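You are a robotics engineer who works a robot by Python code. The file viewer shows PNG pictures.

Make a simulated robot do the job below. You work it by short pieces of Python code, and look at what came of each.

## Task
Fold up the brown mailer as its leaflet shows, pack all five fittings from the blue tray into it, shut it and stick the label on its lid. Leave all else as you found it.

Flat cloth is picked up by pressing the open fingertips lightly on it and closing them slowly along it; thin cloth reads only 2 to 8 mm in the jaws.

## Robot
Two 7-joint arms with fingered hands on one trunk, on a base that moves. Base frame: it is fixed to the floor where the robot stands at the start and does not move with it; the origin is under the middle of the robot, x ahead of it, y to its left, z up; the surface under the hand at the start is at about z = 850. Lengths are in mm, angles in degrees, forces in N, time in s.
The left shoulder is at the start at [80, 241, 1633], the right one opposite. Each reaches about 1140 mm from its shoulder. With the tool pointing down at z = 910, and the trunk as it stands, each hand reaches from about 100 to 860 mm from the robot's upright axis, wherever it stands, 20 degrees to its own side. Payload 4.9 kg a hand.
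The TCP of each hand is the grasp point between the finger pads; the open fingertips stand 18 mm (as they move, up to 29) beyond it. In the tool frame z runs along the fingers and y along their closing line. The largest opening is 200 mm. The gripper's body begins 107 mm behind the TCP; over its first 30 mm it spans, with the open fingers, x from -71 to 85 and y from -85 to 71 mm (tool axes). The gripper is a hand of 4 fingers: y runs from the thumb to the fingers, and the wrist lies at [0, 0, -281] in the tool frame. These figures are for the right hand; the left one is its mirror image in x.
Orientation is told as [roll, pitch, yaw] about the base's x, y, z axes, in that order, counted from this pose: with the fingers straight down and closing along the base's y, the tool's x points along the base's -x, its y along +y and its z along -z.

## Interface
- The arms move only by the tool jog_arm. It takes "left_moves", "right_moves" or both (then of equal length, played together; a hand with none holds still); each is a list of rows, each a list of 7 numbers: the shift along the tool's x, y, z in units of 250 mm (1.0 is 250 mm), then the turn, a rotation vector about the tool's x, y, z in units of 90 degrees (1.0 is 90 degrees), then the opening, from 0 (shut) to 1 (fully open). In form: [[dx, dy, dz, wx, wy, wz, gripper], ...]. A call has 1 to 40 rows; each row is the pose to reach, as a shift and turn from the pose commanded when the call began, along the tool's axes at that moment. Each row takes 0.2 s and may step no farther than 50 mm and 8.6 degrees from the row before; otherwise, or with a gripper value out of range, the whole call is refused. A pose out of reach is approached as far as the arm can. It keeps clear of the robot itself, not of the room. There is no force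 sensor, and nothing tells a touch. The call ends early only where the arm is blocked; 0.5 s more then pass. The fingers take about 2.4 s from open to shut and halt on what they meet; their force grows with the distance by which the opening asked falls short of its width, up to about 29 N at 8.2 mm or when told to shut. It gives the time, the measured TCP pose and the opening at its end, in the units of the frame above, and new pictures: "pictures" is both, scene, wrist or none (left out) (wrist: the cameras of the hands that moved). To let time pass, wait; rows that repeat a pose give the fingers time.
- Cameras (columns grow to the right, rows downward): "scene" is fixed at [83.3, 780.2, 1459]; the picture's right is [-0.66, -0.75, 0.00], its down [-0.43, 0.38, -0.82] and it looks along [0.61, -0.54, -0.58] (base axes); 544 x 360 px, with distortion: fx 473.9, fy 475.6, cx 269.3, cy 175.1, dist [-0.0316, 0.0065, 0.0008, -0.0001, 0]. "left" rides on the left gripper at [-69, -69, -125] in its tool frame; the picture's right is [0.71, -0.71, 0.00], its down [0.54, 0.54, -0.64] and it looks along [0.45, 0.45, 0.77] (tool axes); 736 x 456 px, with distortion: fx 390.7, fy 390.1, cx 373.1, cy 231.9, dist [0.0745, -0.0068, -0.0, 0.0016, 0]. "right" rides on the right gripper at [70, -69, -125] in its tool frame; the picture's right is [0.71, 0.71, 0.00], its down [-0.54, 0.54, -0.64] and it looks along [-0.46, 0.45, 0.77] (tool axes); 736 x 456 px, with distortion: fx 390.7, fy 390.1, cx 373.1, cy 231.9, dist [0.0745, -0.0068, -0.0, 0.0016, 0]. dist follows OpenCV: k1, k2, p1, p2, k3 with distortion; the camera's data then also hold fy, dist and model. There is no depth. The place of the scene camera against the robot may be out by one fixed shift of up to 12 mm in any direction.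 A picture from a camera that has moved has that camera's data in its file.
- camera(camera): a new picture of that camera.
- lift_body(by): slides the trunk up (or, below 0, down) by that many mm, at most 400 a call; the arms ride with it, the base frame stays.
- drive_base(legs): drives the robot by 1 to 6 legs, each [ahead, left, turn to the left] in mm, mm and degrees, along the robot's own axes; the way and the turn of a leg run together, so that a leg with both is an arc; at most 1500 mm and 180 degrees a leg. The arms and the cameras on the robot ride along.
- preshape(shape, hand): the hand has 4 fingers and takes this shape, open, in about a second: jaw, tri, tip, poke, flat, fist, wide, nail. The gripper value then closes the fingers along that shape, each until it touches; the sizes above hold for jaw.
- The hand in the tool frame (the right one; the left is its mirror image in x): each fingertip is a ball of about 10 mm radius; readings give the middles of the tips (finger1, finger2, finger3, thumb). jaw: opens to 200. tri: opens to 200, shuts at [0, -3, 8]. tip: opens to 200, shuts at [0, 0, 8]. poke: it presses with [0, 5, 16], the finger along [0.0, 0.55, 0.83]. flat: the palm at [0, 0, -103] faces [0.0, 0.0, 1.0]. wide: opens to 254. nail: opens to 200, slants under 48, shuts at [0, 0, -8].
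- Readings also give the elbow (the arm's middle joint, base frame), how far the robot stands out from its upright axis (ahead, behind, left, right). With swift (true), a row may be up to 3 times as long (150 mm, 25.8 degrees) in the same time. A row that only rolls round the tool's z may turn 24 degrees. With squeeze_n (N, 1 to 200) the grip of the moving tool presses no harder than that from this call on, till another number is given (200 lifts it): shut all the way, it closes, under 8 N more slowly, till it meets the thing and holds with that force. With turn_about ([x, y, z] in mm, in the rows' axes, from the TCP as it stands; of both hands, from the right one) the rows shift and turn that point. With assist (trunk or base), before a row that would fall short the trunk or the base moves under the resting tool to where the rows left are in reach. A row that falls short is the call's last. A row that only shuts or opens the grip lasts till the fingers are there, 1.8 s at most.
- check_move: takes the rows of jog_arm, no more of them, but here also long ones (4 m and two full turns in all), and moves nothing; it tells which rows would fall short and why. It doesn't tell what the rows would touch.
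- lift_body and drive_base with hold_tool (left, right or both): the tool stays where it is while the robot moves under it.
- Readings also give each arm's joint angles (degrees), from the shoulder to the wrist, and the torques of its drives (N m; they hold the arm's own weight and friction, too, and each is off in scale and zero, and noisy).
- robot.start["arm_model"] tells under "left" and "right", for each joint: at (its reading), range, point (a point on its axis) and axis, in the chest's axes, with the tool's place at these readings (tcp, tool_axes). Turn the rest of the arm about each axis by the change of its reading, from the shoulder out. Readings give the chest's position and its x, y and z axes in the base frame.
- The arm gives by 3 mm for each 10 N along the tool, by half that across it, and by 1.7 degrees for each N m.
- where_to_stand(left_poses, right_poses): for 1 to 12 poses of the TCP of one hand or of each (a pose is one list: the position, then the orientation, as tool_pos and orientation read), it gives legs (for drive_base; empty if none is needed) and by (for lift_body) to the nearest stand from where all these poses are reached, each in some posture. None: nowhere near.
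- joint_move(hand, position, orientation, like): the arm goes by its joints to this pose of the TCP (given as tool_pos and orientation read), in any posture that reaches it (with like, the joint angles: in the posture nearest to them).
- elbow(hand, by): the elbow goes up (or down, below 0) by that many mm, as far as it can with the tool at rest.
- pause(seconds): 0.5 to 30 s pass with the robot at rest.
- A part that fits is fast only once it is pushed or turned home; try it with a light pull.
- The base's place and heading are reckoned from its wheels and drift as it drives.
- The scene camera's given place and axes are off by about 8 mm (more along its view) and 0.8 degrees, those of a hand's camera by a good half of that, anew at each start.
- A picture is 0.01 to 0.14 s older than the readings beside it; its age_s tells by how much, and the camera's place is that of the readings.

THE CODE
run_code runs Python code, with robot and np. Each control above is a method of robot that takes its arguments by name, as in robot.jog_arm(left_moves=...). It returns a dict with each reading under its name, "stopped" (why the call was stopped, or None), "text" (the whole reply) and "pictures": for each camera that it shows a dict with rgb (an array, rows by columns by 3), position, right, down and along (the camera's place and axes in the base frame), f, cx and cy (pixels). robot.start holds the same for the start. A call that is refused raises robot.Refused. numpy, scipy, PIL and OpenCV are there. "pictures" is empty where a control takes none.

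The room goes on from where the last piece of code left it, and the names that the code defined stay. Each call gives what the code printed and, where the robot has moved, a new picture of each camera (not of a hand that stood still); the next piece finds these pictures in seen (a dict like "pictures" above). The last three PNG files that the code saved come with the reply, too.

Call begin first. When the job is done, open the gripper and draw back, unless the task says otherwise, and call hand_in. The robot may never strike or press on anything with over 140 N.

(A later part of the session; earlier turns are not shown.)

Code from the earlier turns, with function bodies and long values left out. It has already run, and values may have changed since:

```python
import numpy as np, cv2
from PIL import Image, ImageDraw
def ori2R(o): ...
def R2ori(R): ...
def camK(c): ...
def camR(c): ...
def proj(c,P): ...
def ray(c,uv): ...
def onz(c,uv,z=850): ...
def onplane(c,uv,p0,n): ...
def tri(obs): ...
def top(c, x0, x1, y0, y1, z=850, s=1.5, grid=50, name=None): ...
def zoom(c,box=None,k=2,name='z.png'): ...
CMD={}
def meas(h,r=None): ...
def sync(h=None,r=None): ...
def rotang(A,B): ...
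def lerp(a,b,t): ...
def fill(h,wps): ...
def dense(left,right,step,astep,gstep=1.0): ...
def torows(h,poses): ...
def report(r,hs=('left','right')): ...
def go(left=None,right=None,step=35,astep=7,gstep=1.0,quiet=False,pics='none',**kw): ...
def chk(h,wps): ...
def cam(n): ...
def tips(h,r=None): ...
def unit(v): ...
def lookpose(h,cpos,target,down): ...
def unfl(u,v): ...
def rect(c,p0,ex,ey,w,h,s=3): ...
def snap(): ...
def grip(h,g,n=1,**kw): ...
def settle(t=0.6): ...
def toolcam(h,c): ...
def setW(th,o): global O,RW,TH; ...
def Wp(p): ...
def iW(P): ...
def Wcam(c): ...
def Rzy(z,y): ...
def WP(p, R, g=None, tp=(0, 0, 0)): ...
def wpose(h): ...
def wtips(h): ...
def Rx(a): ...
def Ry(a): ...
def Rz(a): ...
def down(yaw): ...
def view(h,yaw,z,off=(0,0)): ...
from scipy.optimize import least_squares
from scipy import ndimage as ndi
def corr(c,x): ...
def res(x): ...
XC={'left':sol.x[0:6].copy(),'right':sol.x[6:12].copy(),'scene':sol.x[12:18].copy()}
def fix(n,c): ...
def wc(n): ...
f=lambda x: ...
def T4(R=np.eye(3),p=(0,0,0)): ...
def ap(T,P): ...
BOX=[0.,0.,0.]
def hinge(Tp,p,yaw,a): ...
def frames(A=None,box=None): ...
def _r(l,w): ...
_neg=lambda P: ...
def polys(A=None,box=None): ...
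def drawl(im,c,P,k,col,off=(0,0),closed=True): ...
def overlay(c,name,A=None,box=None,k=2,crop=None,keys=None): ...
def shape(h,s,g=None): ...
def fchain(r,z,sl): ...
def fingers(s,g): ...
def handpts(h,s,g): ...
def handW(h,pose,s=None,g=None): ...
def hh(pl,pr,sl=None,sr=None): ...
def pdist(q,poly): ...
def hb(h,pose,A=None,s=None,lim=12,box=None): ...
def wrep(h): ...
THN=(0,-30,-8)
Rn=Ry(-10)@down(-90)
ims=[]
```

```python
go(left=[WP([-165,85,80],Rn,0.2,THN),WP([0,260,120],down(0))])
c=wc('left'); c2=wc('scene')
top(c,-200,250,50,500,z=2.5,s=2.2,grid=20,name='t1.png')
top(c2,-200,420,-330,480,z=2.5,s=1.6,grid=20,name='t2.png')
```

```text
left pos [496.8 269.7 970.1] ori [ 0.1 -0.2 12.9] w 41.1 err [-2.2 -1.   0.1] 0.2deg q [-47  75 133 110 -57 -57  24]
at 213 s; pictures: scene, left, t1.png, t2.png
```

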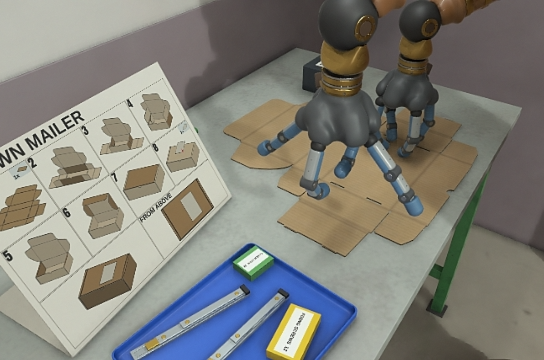

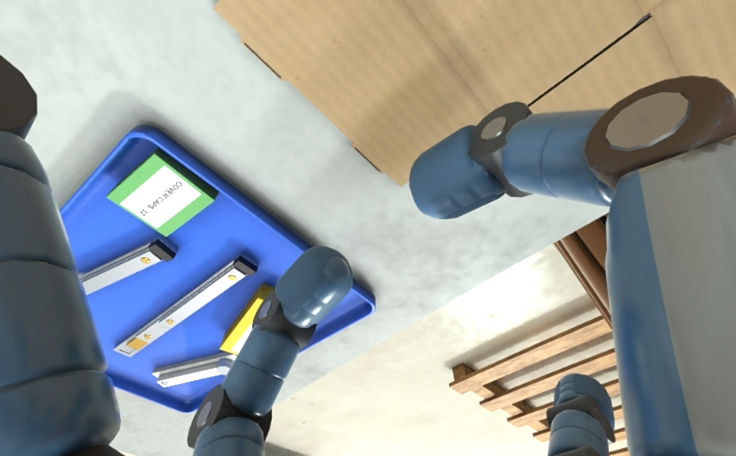

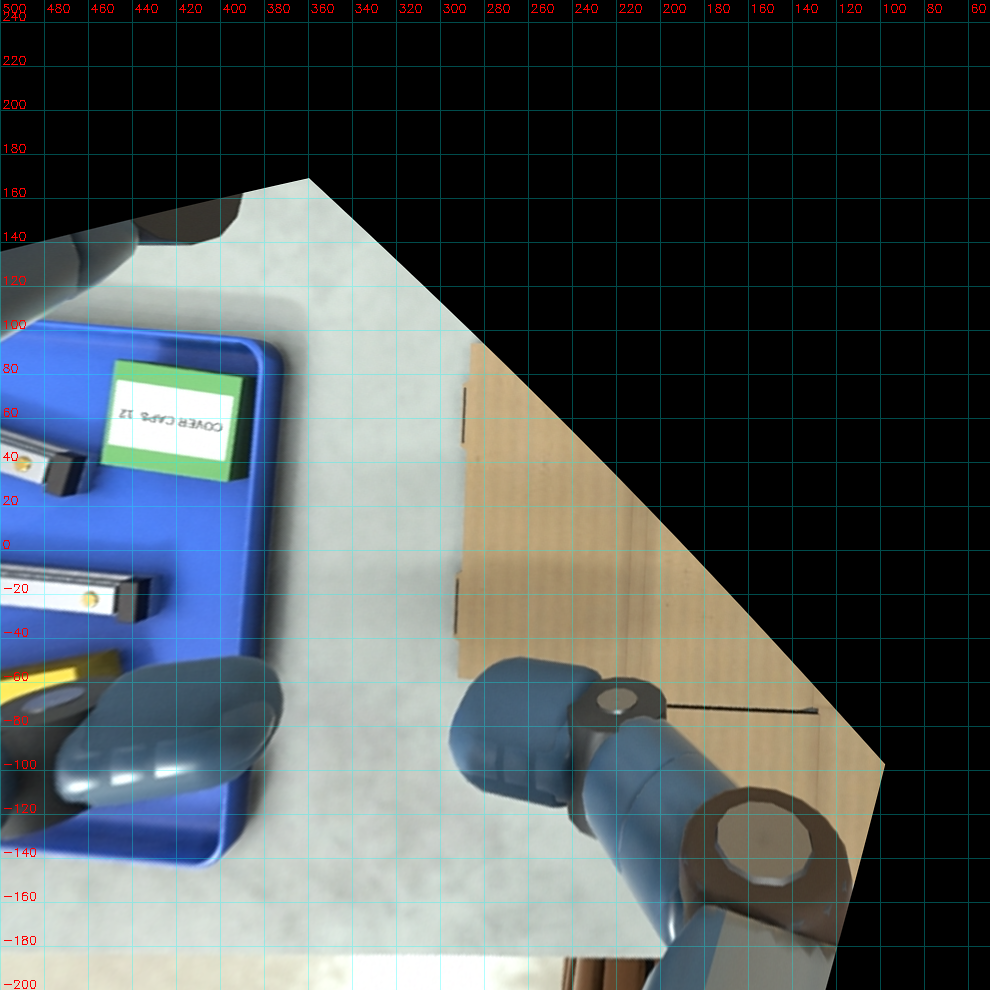

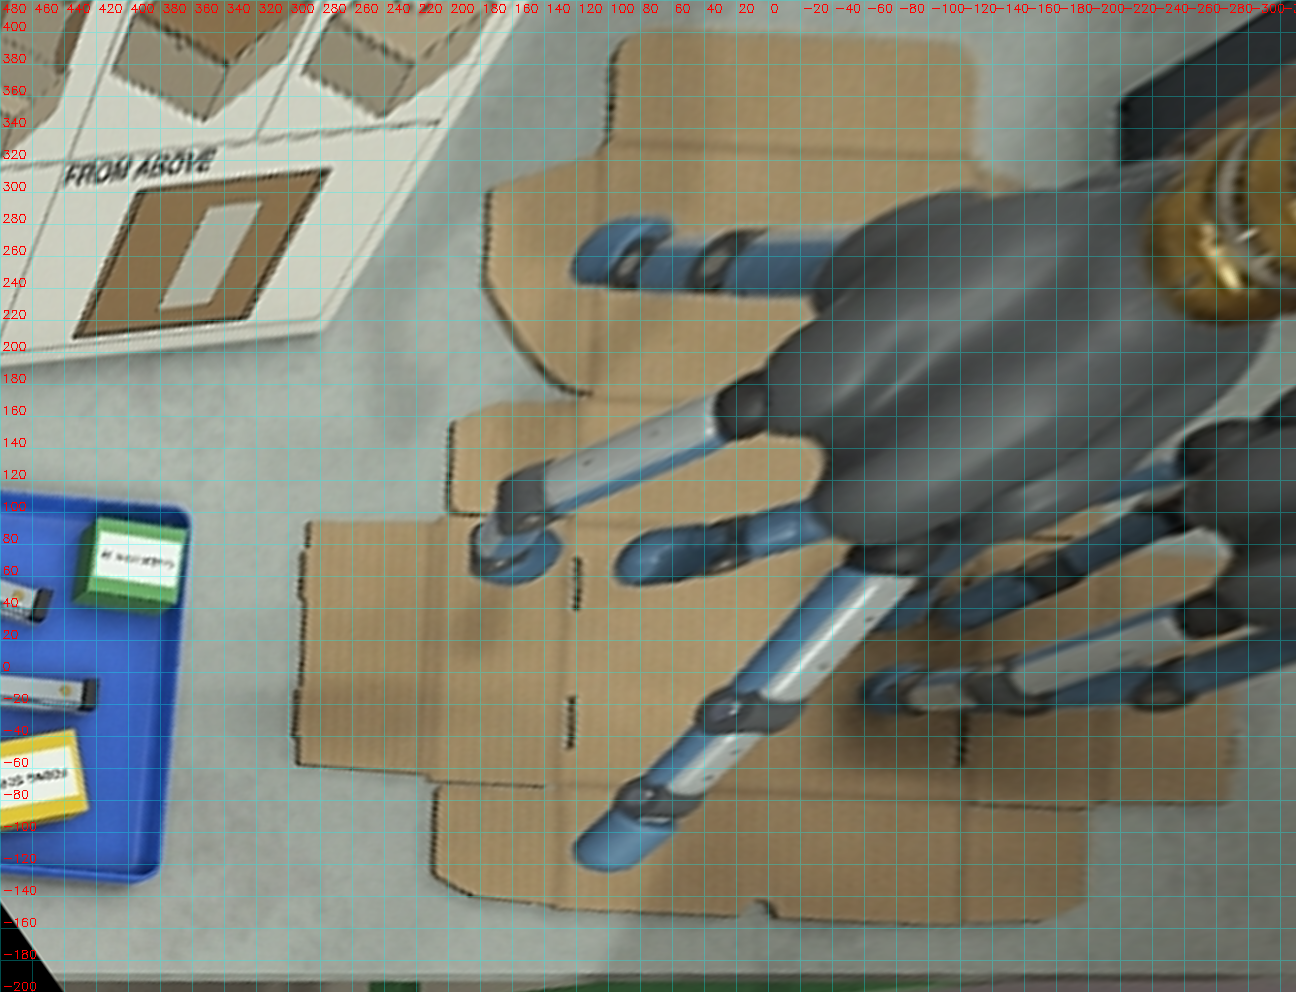

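```python
BOX[:]=[7,1,-2.2]
F2N=(0,30,-8)
Rn=Rx(-3.5)@down(-2); print(Rn[:,1])
print(hb('left',WP([15,306,10],Rn,0.2,F2N)))
go(left=[WP([15,306,40],Rn,0.2,F2N),WP([15,306,18],Rn,0.2,F2N)],quiet=True)
for z in (14,12,10,8,7):
    go(left=[WP([15,306,z],Rn,0.2,F2N)],quiet=True); r=settle(0.5); print(z,(iW(meas('left')[0])-iW(CMD['left'][0])).round(1),wtips('left')[:,2].round(1),wtips('left')[1],r['left_fingertips'][1],r['left_joint torques'])
```

```text
[ 0.03  1.   -0.06]
['L2:f2.2 6', 'L2:f4.2 1', 'table:f2.2 0', 'LEAF?:f1.2 4']
14 [-1.2  1.   1.2] [20.9 14.9 21.6 18.8] [ 13.62 306.69  14.92] [0.1, 29.7, -7.7] [-2.69, 23.38, -9.12, 5.44, 0.37, -0.15, -0.11]
12 [-1.9  1.   0.4] [18.1 12.1 18.8 16. ] [ 13.01 306.72  12.12] [0.1, 29.7, -7.7] [-2.03, 24.28, -7.79, 5.68, 0.35, -0.18, 0.02]
10 [-0.9  0.7  0.3] [16.  10.  16.7 13.9] [ 13.96 306.4   10.02] [0.1, 29.7, -7.7] [-2.86, 23.7, -7.97, 5.75, 0.3, -0.15, 0.14]
8 [-0.4  2.4  0.7] [14.4  8.6 15.1 12. ] [ 13.86 307.27   8.57] [0.6, 28.9, -7.8] [-2.23, 23.43, -7.69, 5.52, 0.22, -0.17, -0.04]
7 [-0.2  2.3  1.8] [14.5  8.8 15.2 12. ] [ 14.05 307.2    8.77] [0.6, 28.9, -7.8] [-2.63, 23.41, -6.82, 3.6, 0.73, -0.23, -0.12]
at 221 s; pictures: scene, left
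```

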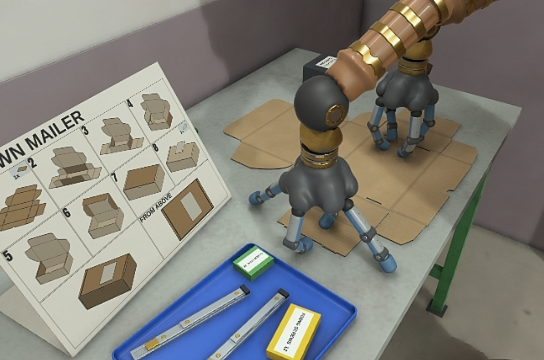

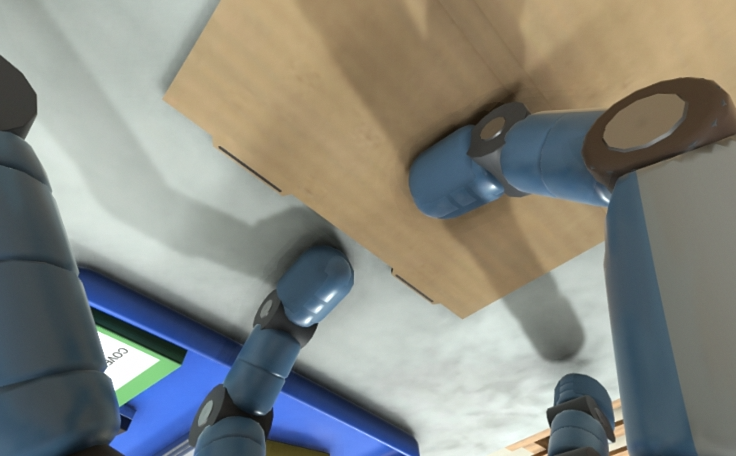

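```python
Rn=Rx(-5)@down(-2)
ims=[]
for v,z in ((298,6.5),(286,6.5),(285,20)):
    go(left=[WP([15,v,z],Rn,0.2,F2N)],quiet=True); r=settle(0.5); print(v,(iW(meas('left')[0])-iW(CMD['left'][0])).round(1),wtips('left')[1],r['left_fingertips'][1],r['left_joint torques'])
    ims.append(cam('left')['rgb'][:,100:700])
Image.fromarray(np.hstack(ims)).save('v.png')
```

```text
298 [-0.7  2.3  2.8] [ 14.55 299.95  10.05] [-0.3, 29.7, -8.5] [-3.28, 23.75, -6.04, 2.3, 0.56, -0.56, 0.01]
286 [-1.6  6.3  3.2] [ 12.7  294.68   8.6 ] [0.7, 32.6, -6.6] [-5.58, 25.81, -3.07, -1.55, 1.19, -2.62, 0.09]
285 [-1.1  5.1 -0.5] [ 12.76 291.34  18.45] [1.1, 31.3, -7.0] [-5.3, 28.32, -6.98, 1.41, 1.13, -1.96, -0.02]
at 224 s; pictures: scene, left, v.png
```

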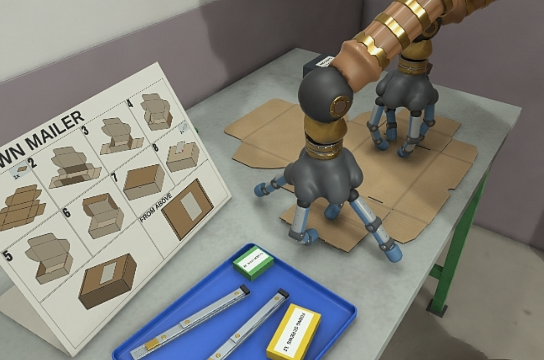

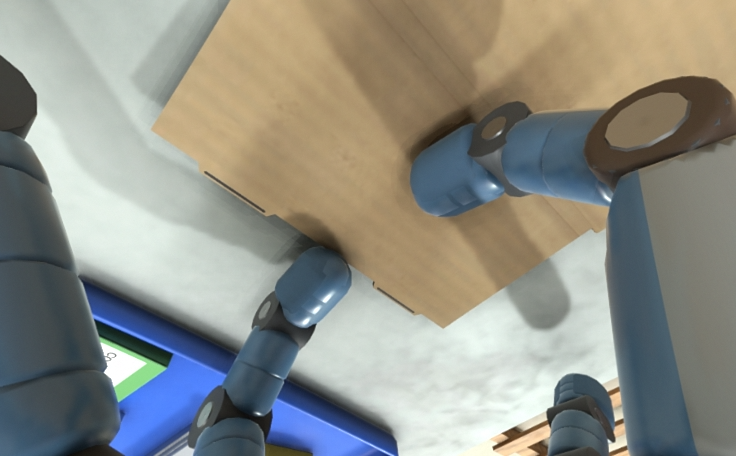

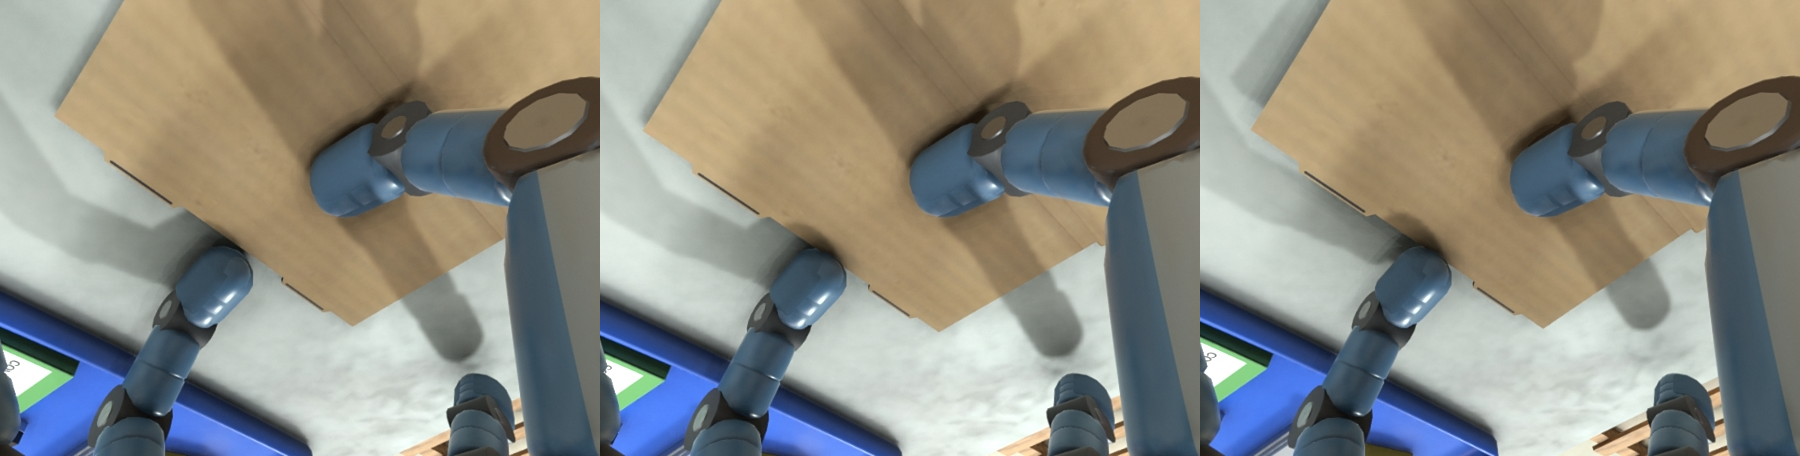

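```python
def arcL(a,R=157,u=15): return [u,129+R*np.cos(np.radians(a)),1.5+R*np.sin(np.radians(a))]
ims=[]
for a,R in ((12,157),(20,157),(28,157)):
    go(left=[WP(arcL(a,R),Rn,0.2,F2N)],step=6,quiet=True); r=settle(0.5); print(a,(iW(meas('left')[0])-iW(CMD['left'][0])).round(1),wtips('left')[1],r['left_fingertips'][1],r['left_joint torques'])
    ims.append(cam('left')['rgb'][:,100:700])
Image.fromarray(np.hstack(ims)).save('v.png')
overlay(wc('scene'),'o.png',dict(L=24),k=4,crop=(200,40,540,290))
```

```text
12 [-1.5 -0.1 -0.3] [ 13.56 282.4   33.76] [-0.1, 29.9, -7.9] [-2.44, 23.61, -8.0, 5.14, 0.35, -0.24, 0.06]
20 [-1.5 -0.4 -0.3] [ 13.55 276.04  54.76] [-0.1, 29.9, -7.9] [-2.22, 24.03, -9.46, 5.37, 0.33, -0.16, -0.08]
28 [-0.3 -0.8 -1. ] [ 14.82 266.73  74.16] [-0.1, 29.9, -7.9] [-2.26, 24.82, -9.69, 5.88, 0.39, -0.24, -0.07]
at 229 s; pictures: scene, left, v.png, o.png
```

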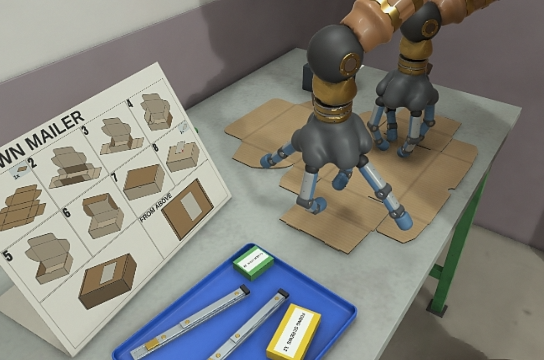

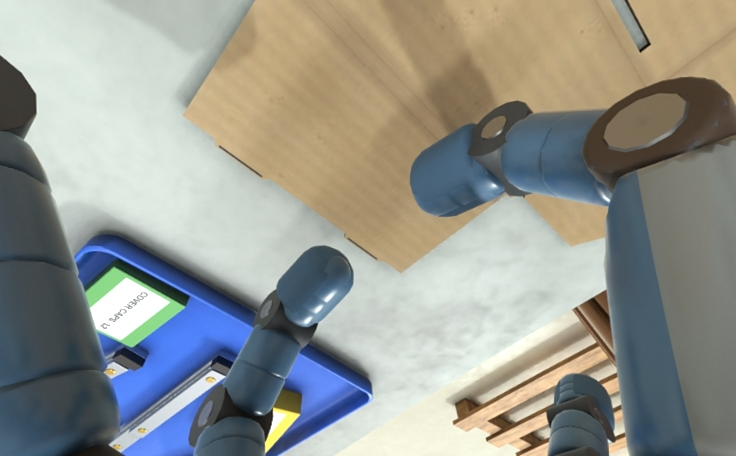

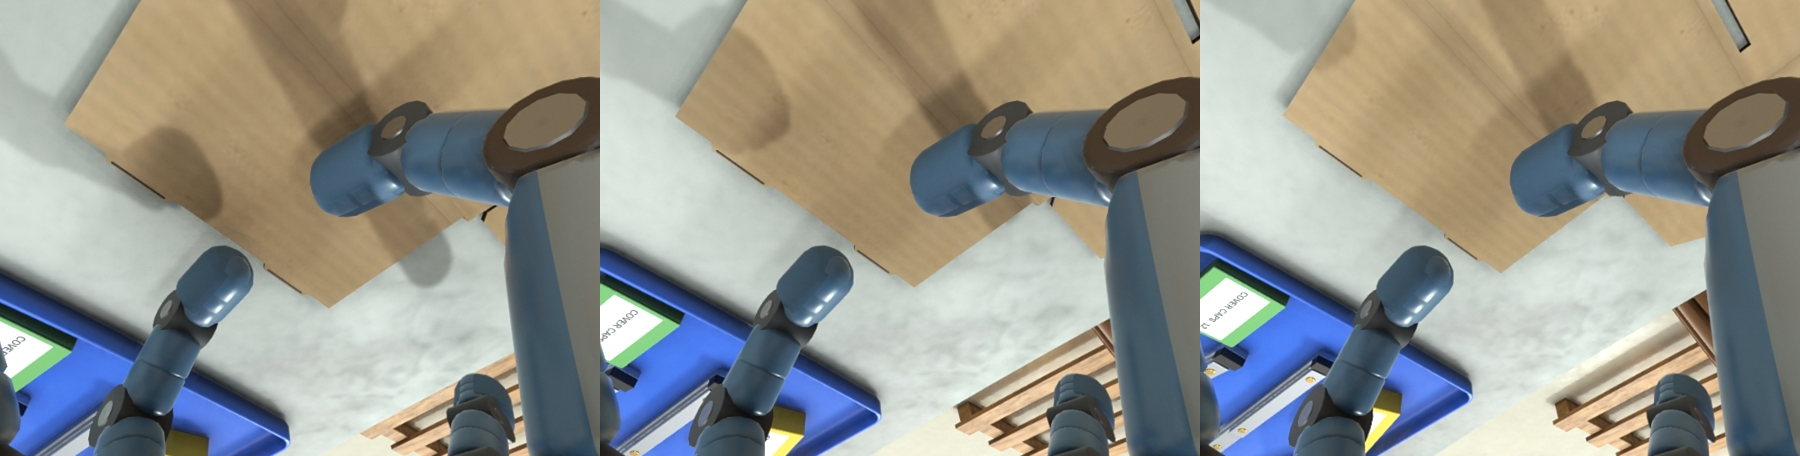

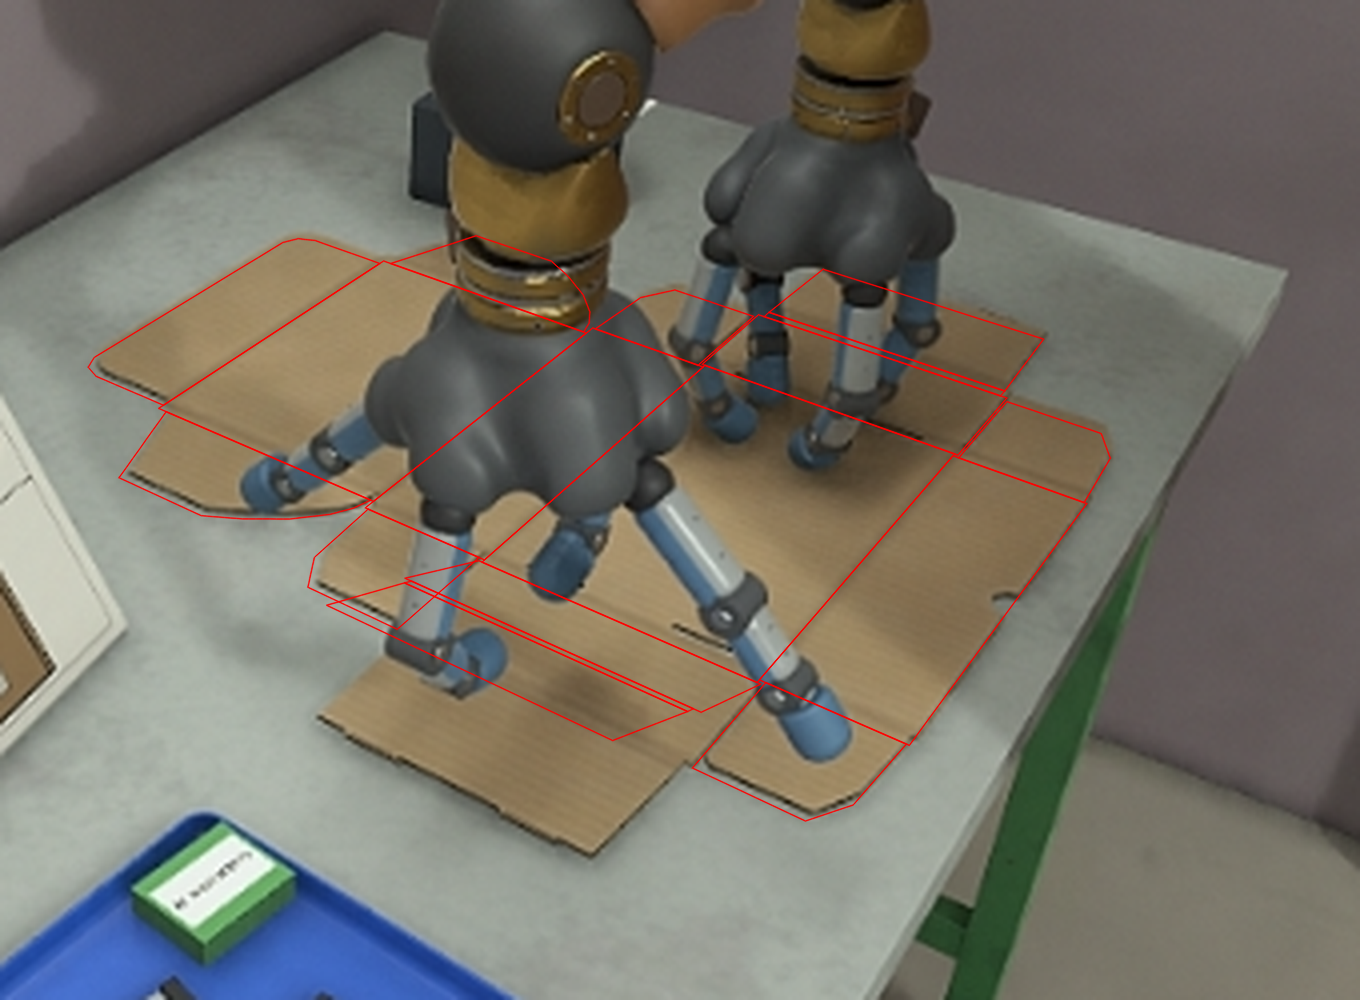

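```python
go(left=[WP([-60,330,200],down(-45))],quiet=True)
shape('left','poke')
go(right=[WP([10,-85,80],down(45)),WP([7,-3,130],down(45),0.6)],quiet=True); settle(1)
def slots(c,box,z=2.5):
    out=[]
    for (u,v) in [(43.15,122),(-43.15,122),(43.15,-122),(-43.15,-122)]:
        q=Rz(box[2])@[u,v,0]+[box[0],box[1],0]; w,wv=30,18
        im=top(c,q[0]-w,q[0]+w,q[1]-wv,q[1]+wv,z=z,s=4,grid=0).astype(float)
        rb=(im[...,0]-im[...,2]); med=np.median(rb)
        if med<15: continue
        lab,n=ndi.label(rb<med*0.6)
        for i in range(1,n+1):
            ys,xs=np.nonzero(lab==i)
            if 29<(ys.max()-ys.min())/4<39 and (xs.max()-xs.min())/4<11:
                wt=med-rb[ys,xs]; out.append(((u,v),(q[0]+w-np.average(ys,weights=wt)/4,q[1]+wv-np.average(xs,weights=wt)/4)))
    return out
def fitbox(cs,box=None):
    box=list(BOX if box is None else box); S=sum([slots(c,box) for c in cs],[])
    if len(set(a for a,b in S))<2: print('too few slots',S); return box
    f=lambda x:np.concatenate([(Rz(x[2])@[a[0],a[1],0])[:2]+x[:2]-b for a,b in S])
    s=least_squares(f,box); print('box',s.x.round(1),len(S),np.abs(s.fun).max().round(1)); return list(s.x)
go(right=[WP([7,-3,130],down(-45),0.9)],quiet=True); settle(1)
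BOX[:]=fitbox([wc('right')])
overlay(wc('right'),'o.png')
```

```text
box [ 7.  -6.9 -2. ] 2 1.0
at 241 s; pictures: scene, right, left, o.png
```

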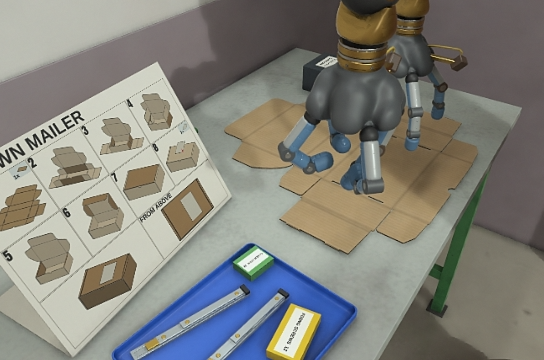

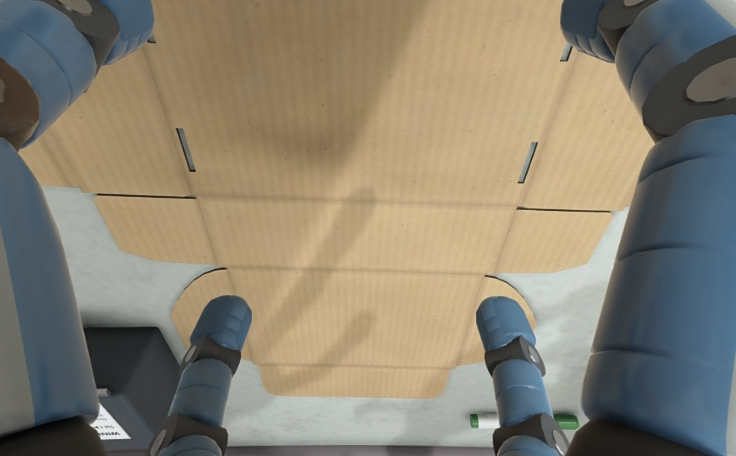

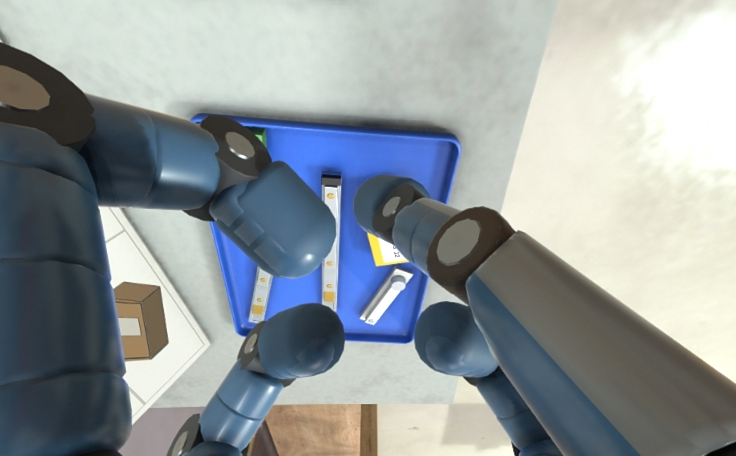

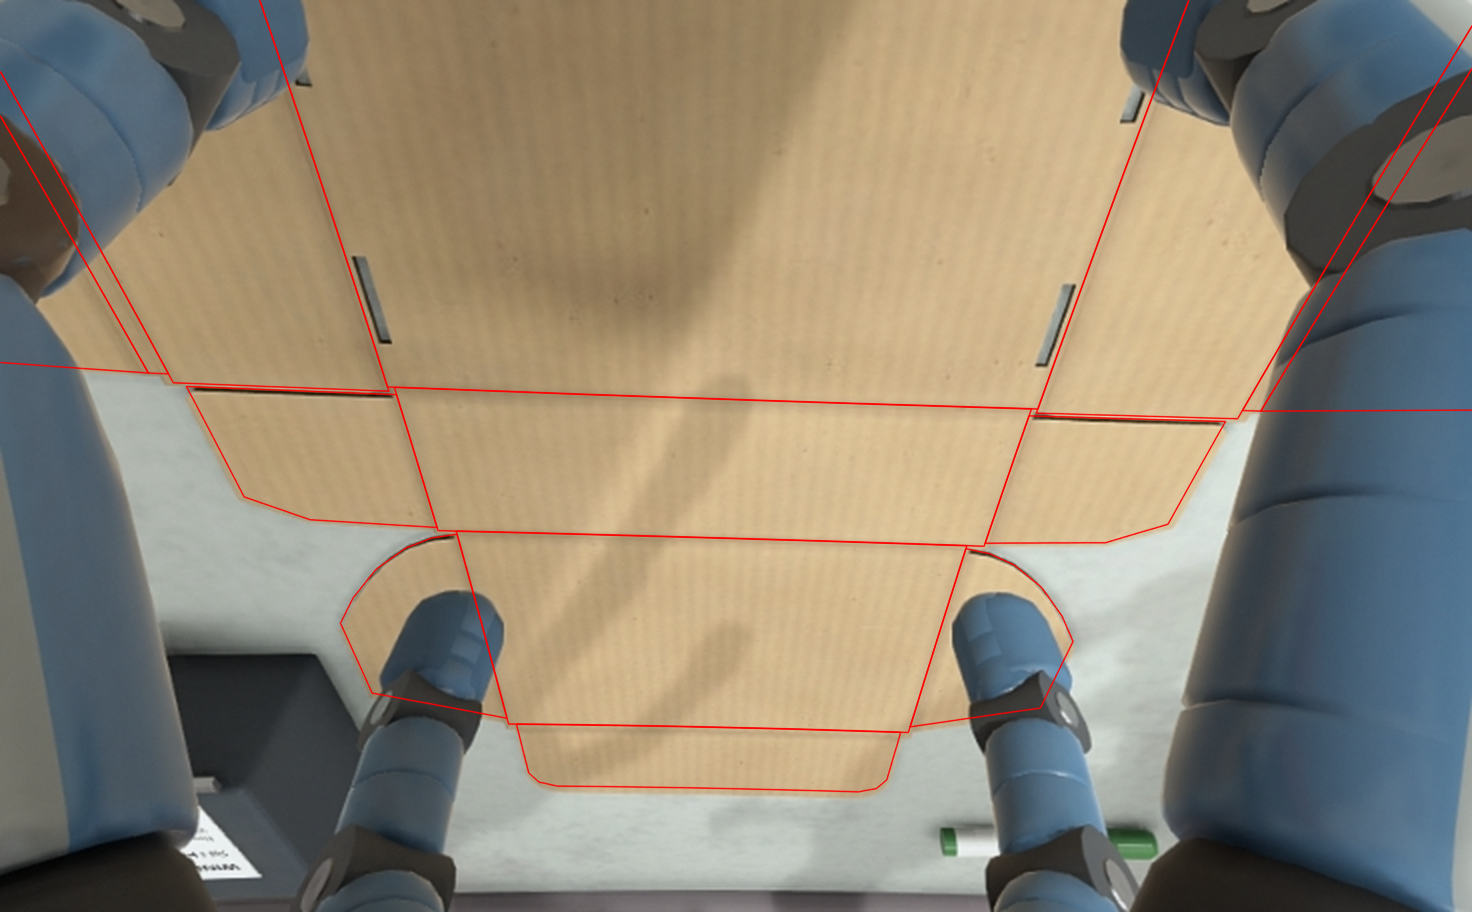

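```python
def Bp(p,box=None):
    b=BOX if box is None else box; return Rz(b[2])@np.array(p,float)+[b[0],b[1],0]
def BP(p,R,g=None,tp=(0,0,0),box=None):
    b=BOX if box is None else box; return WP(Bp(p,b),Rz(b[2])@R,g,tp)
go(right=[BP([20,-65,70],down(45),0.3)],quiet=True); settle(1)
go(right=[BP([20,-65,28],down(45))],quiet=True)
go(right=[BP([20,-65,17],down(45))],step=4,quiet=True); settle(.5); wrep('right')
nb=[-70,0,0]
go(right=[BP([20,-65,17],down(45),box=nb)],step=8,quiet=True); settle(.5); wrep('right')
BOX[:]=nb
BOX[:]=fitbox([wc('right')])
overlay(wc('scene'),'o.png',k=4,crop=(200,40,540,290))
PK=(0,4,6)
def Rpush(az,tilt):
    # poke/jaw pusher: pushes horizontally toward azimuth az (deg from +u); tool z leans that way by tilt
    return Rz(az)@Ry(-tilt)@down(-90)
for az in (0,-20,-40):
    ps=BP([-150,60,-16],Rpush(az,40),None,PK); print(az,hb('left',ps),hh(ps,CMD['right'])); chk('left',[ps])
```

```text
right meas [ 25.7 -71.2  20.5] cmd [ 24.7 -72.6  17. ] 0.1deg w 61.1 tips [[-2.7, -97.7, 12.3], [-1.0, -41.4, 12.0], [54.0, -44.4, 12.5], [52.4, -99.8, 12.1]]
right meas [-46.4 -65.6  22.1] cmd [-50. -65.  17.] 0.4deg w 61.7 tips [[-73.4, -93.9, 14.1], [-73.7, -37.6, 13.7], [-17.9, -36.5, 14.4], [-18.1, -93.9, 15.5]]
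box [-79.6  -2.7  -1.9] 2 0.4
0 ['F:f1.1 9', 'F:f3.1 9', 'F:f4.2 3', 'eFL:f3.1 10', 'table:f4.2 -26'] (103, 'f2.1', 'f2.0')
left hand would fall short: row 1 (row 1: the arm would meet the robot's body; short by 208.0 mm and 32.0 degrees; another posture of the arm reaches the last pose; with assist the robot looks for a place from which the rows are in reach)
left fingertips at the last pose, as now bent (base frame): [[296.0, -12.0, 865.0], [314.0, 26.0, 888.0], [283.0, 55.0, 865.0], [319.0, 27.0, 830.0]]
-20 ['F:f3.1 -2', 'F:f4.2 3', 'eFL:f3.1 -2', 'table:f4.2 -26'] (99, 'f2.1', 'f2.0')
left hand would fall short: row 1 (row 1: the arm would meet the robot's body; short by 219.0 mm and 44.0 degrees; another posture of the arm reaches the last pose; with assist the robot looks for a place from which the rows are in reach)
left fingertips at the last pose, as now bent (base frame): [[284.0, -1.0, 865.0], [314.0, 28.0, 888.0], [295.0, 66.0, 865.0], [319.0, 28.0, 830.0]]
-40 ['F:f3.1 -2', 'F:f4.2 2', 'eFL:f3.1 -2', 'table:f4.2 -26'] (100, 'f2.1', 'f2.0')
left hand would fall short: row 1 (row 1: joint 3 at its end (1 is at the shoulder); short by 227.0 mm and 56.0 degrees; another posture of the arm reaches the last pose; with assist the robot looks for a place from which the rows are in reach)
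left fingertips at the last pose, as now bent (base frame): [[276.0, 13.0, 865.0], [315.0, 30.0, 888.0], [309.0, 72.0, 865.0], [319.0, 28.0, 830.0]]
at 251 s; pictures: scene, right, o.png
```

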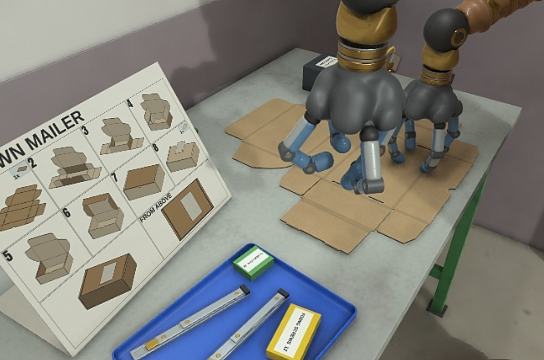

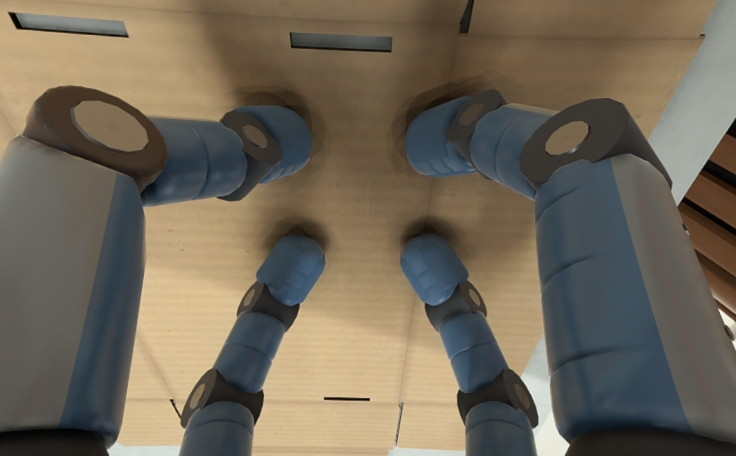

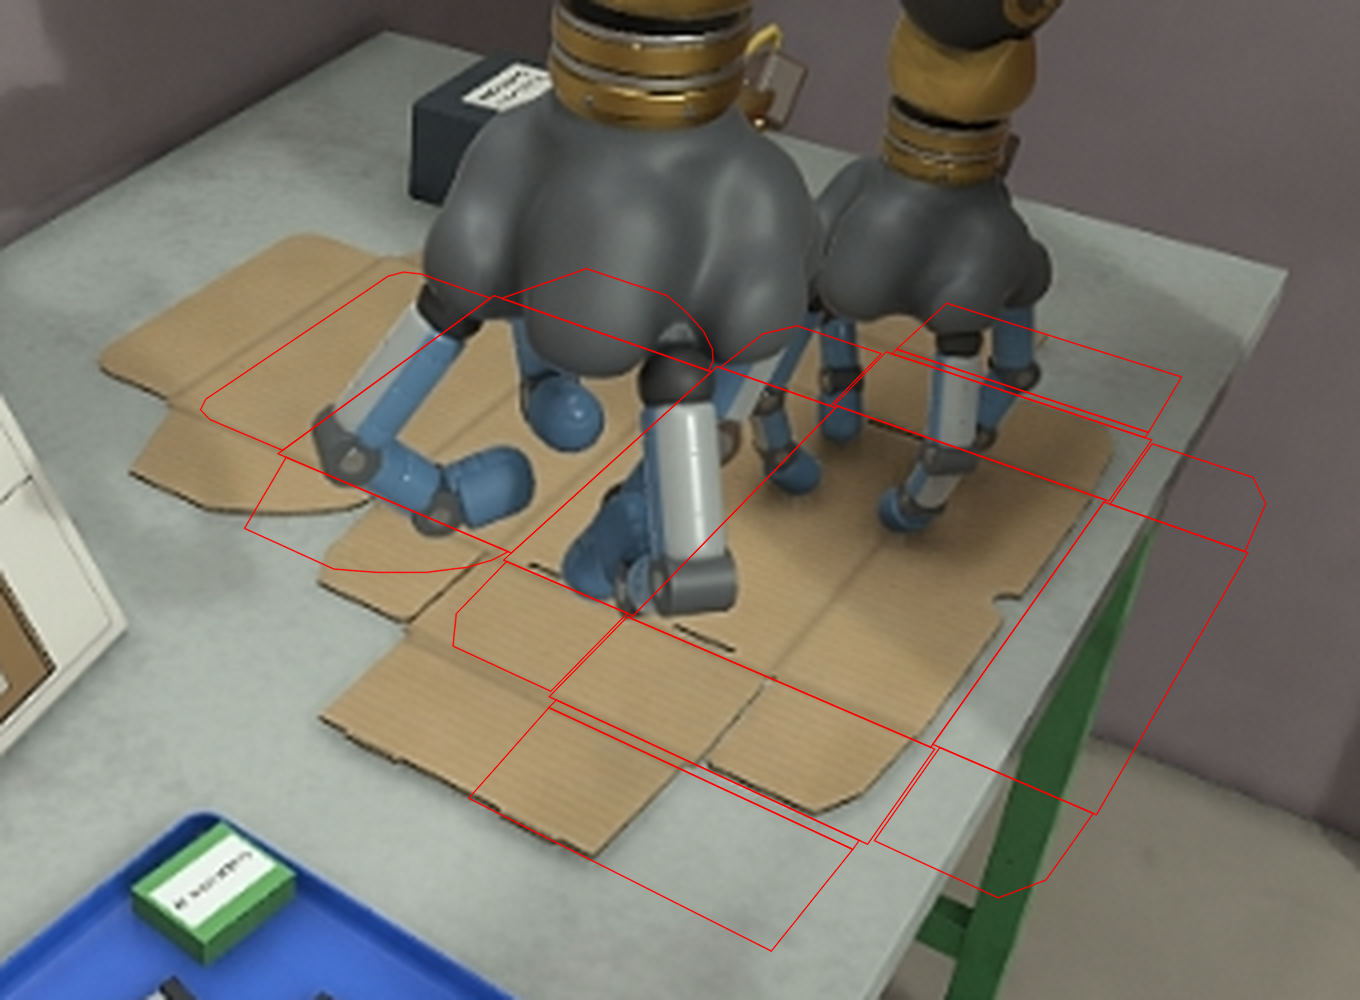

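```python
BOX[:]=[7,-6.9,-2]
go(right=[WP([-50,-65,120],down(45)),([450,-450,1200],ori2R([0,0,140]),1.0)],quiet=True)
p,R=lookpose('right',[430,-520,1330],[-150,-100,100],[-1,0,1]); print(p,R2ori(R)); chk('right',[(p,R)])
p2,R2=lookpose('left',[380,500,1330],[-150,100,100],[-1,0,1]); print(p2,R2ori(R2)); chk('left',[(p2,R2)])
```

```text
[ 369.72 -472.92 1190.59] [-17.64  -0.5  120.63]
every row is in reach
right fingertips at the last pose, as now bent (base frame): [[424.0, -551.0, 1176.0], [279.0, -503.0, 1143.0], [320.0, -357.0, 1178.0], [465.0, -405.0, 1211.0]]
[ 324.79  455.24 1188.24] [-18.86  -0.99  59.54]
every row is in reach
left fingertips at the last pose, as now bent (base frame): [[329.0, 490.0, 1225.0], [284.0, 477.0, 1215.0], [295.0, 431.0, 1224.0], [325.0, 453.0, 1181.0]]
at 256 s; pictures: scene, right
```

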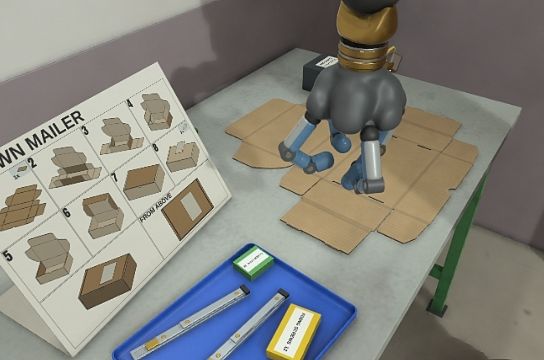

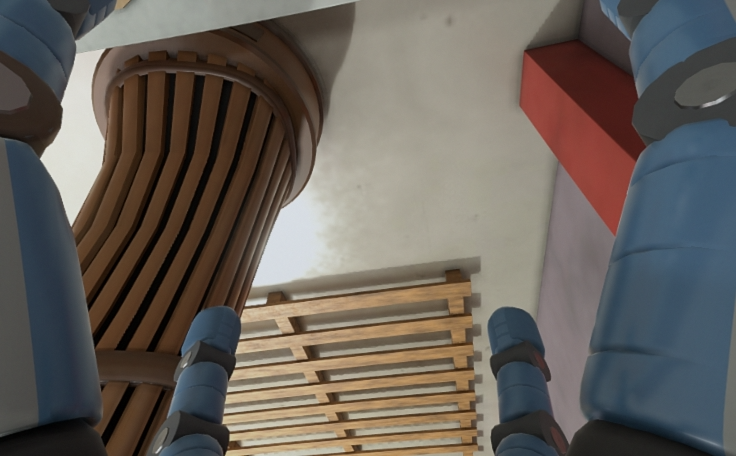

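```python
c=corr(seen['right'],XC['right'])
pts=onz(c,[(250,290),(275,296),(455,272),(480,262),(522,105),(530,50),(322,140),(548,250)],0); print(pts); print(iW(pts))
print(iW([0,0,0]))
```

```text
[[ -965.03   101.19    -0.  ]
 [-1007.06   -16.89     0.  ]
 [ -798.21  -901.17     0.  ]
 [ -726.16 -1005.66     0.  ]
 [   27.58  -978.52     0.  ]
 [  200.02  -949.77     0.  ]
 [ -127.75  -288.59     0.  ]
 [ -636.91 -1292.76     0.  ]]
[[-1465.16   419.31  -850.  ]
 [-1532.34   313.49  -850.  ]
 [-1524.74  -595.09  -850.  ]
 [-1477.65  -712.96  -850.  ]
 [ -736.65  -853.6   -850.  ]
 [ -562.14  -863.81  -850.  ]
 [ -735.15  -146.41  -850.  ]
 [-1454.28 -1012.7   -850.  ]]
[-546.59  106.67 -850.  ]
at 256 s; pictures: none, as the robot has not moved
```

```python
shape('left','jaw',0.15)
pl=BP([112,252,20],down(-45),0.15); pr=BP([112,-252,20],down(45),0.15)
print(hb('left',pl),hb('right',pr))
go(left=[BP([112,252,130],down(-45),0.15),BP([112,252,30],down(-45))],right=[BP([112,-252,200],down(45),0.15),BP([112,-252,30],down(45))])
for z in (24,22,20,18,17):
    go(left=[BP([112,252,z],down(-45))],right=[BP([112,-252,z],down(45))],quiet=True); r=settle(.5)
    print(z,iW(meas('left')[0])[2].round(1),iW(meas('right')[0])[2].round(1),r['left_joint torques'][1:4],r['right_joint torques'][1:4])
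```

```text
['L2:f3.2 9', 'L2:f4.2 8', 'table:f1.2 2', 'LEAF?:body -13'] ['R2:f1.2 9', 'R2:f2.2 8', 'table:f1.2 2']
left pos [625.9 283.4 878.5] ori [  0.2   0.  -33.9] w 29.2 err [-1.8  2.9 -1.5] 0.4deg q [-43  56 115  79 -57 -63   4]
right pos [ 737.1 -212.3  874.6] ori [-0.2  0.2 53.1] w 29.2 err [14.8  2.2 -5.4] 2.7deg q [  24   66 -123   54   87  -50 -105]
24 24.2 20.2 [26.67, -9.33, 6.4] [30.2, 8.42, -2.49]
22 22.6 20.1 [24.97, -10.46, 5.99] [28.74, 6.9, -2.1]
20 20.2 19.2 [24.86, -9.36, 5.69] [25.95, 5.97, -2.12]
18 19.8 20.1 [24.09, -8.72, 5.72] [23.29, 4.93, -2.11]
17 19.6 19.5 [24.6, -8.54, 5.23] [23.26, 3.52, -2.0]
at 274 s; pictures: scene, right, left
```

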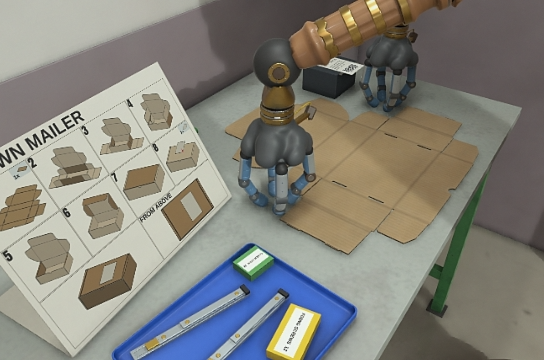

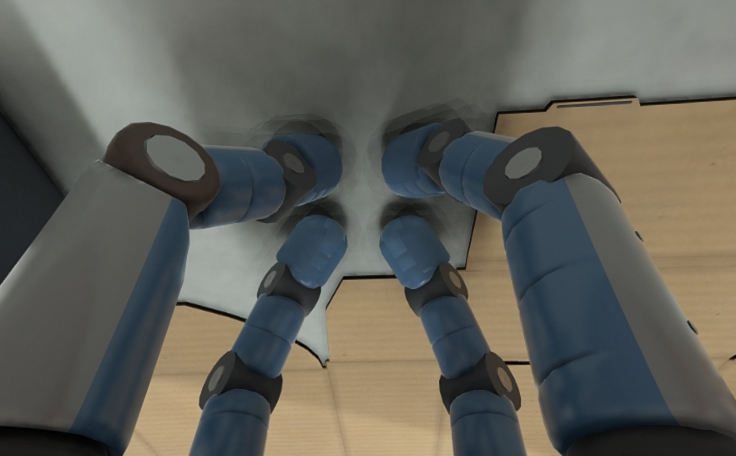

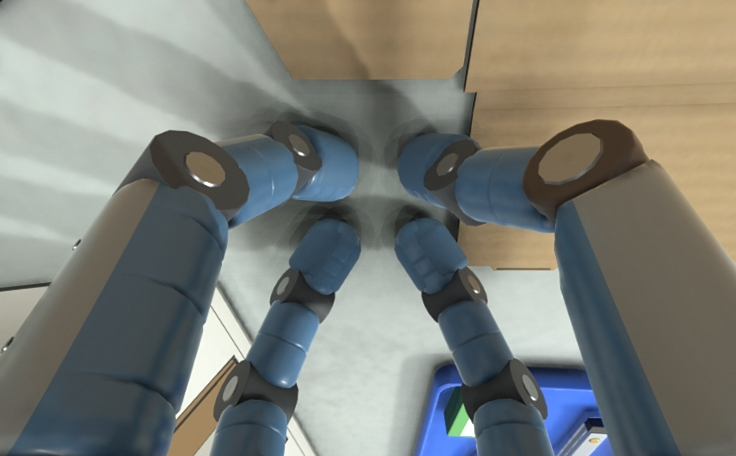

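```python
go(left=[BP([112,252,20],down(-45))],right=[BP([112,-252,20],down(45))],quiet=True); settle(.5); wrep('left'); wrep('right')
nb=[-60,-5,0]
go(left=[BP([103,252,20],down(-45)),BP([103,252,20],down(-45),box=nb)],right=[BP([103,-252,20],down(45)),BP([103,-252,20],down(45),box=nb)],step=6,quiet=True); settle(.5); wrep('left'); wrep('right')
overlay(wc('scene'),'o.png',box=nb,k=4,crop=(200,40,540,330))
```

```text
left meas [126.8 241.3  20.4] cmd [127.7 241.   20. ] 0.4deg w 31.5 tips [[143.4, 224.1, 12.7], [144.9, 257.6, 12.0], [108.9, 259.6, 12.3], [108.1, 223.9, 11.9]]
right meas [ 124.8 -264.3   19.7] cmd [ 110.1 -262.7   20. ] 2.8deg w 30.0 tips [[105.8, -279.8, 11.3], [108.6, -245.6, 11.7], [143.9, -248.3, 11.9], [141.3, -283.9, 12.0]]
left meas [ 40.2 246.9  22.1] cmd [ 43. 247.  20.] 0.4deg w 30.2 tips [[57.2, 230.1, 14.4], [57.9, 263.6, 13.7], [21.8, 264.7, 14.0], [22.8, 228.9, 14.4]]
right meas [  58.7 -256.8   19. ] cmd [  43. -257.   20.] 2.5deg w 32.0 tips [[40.9, -273.4, 10.6], [41.8, -238.7, 11.0], [77.1, -240.0, 11.2], [76.0, -275.6, 11.3]]
at 279 s; pictures: scene, right, left, o.png
```

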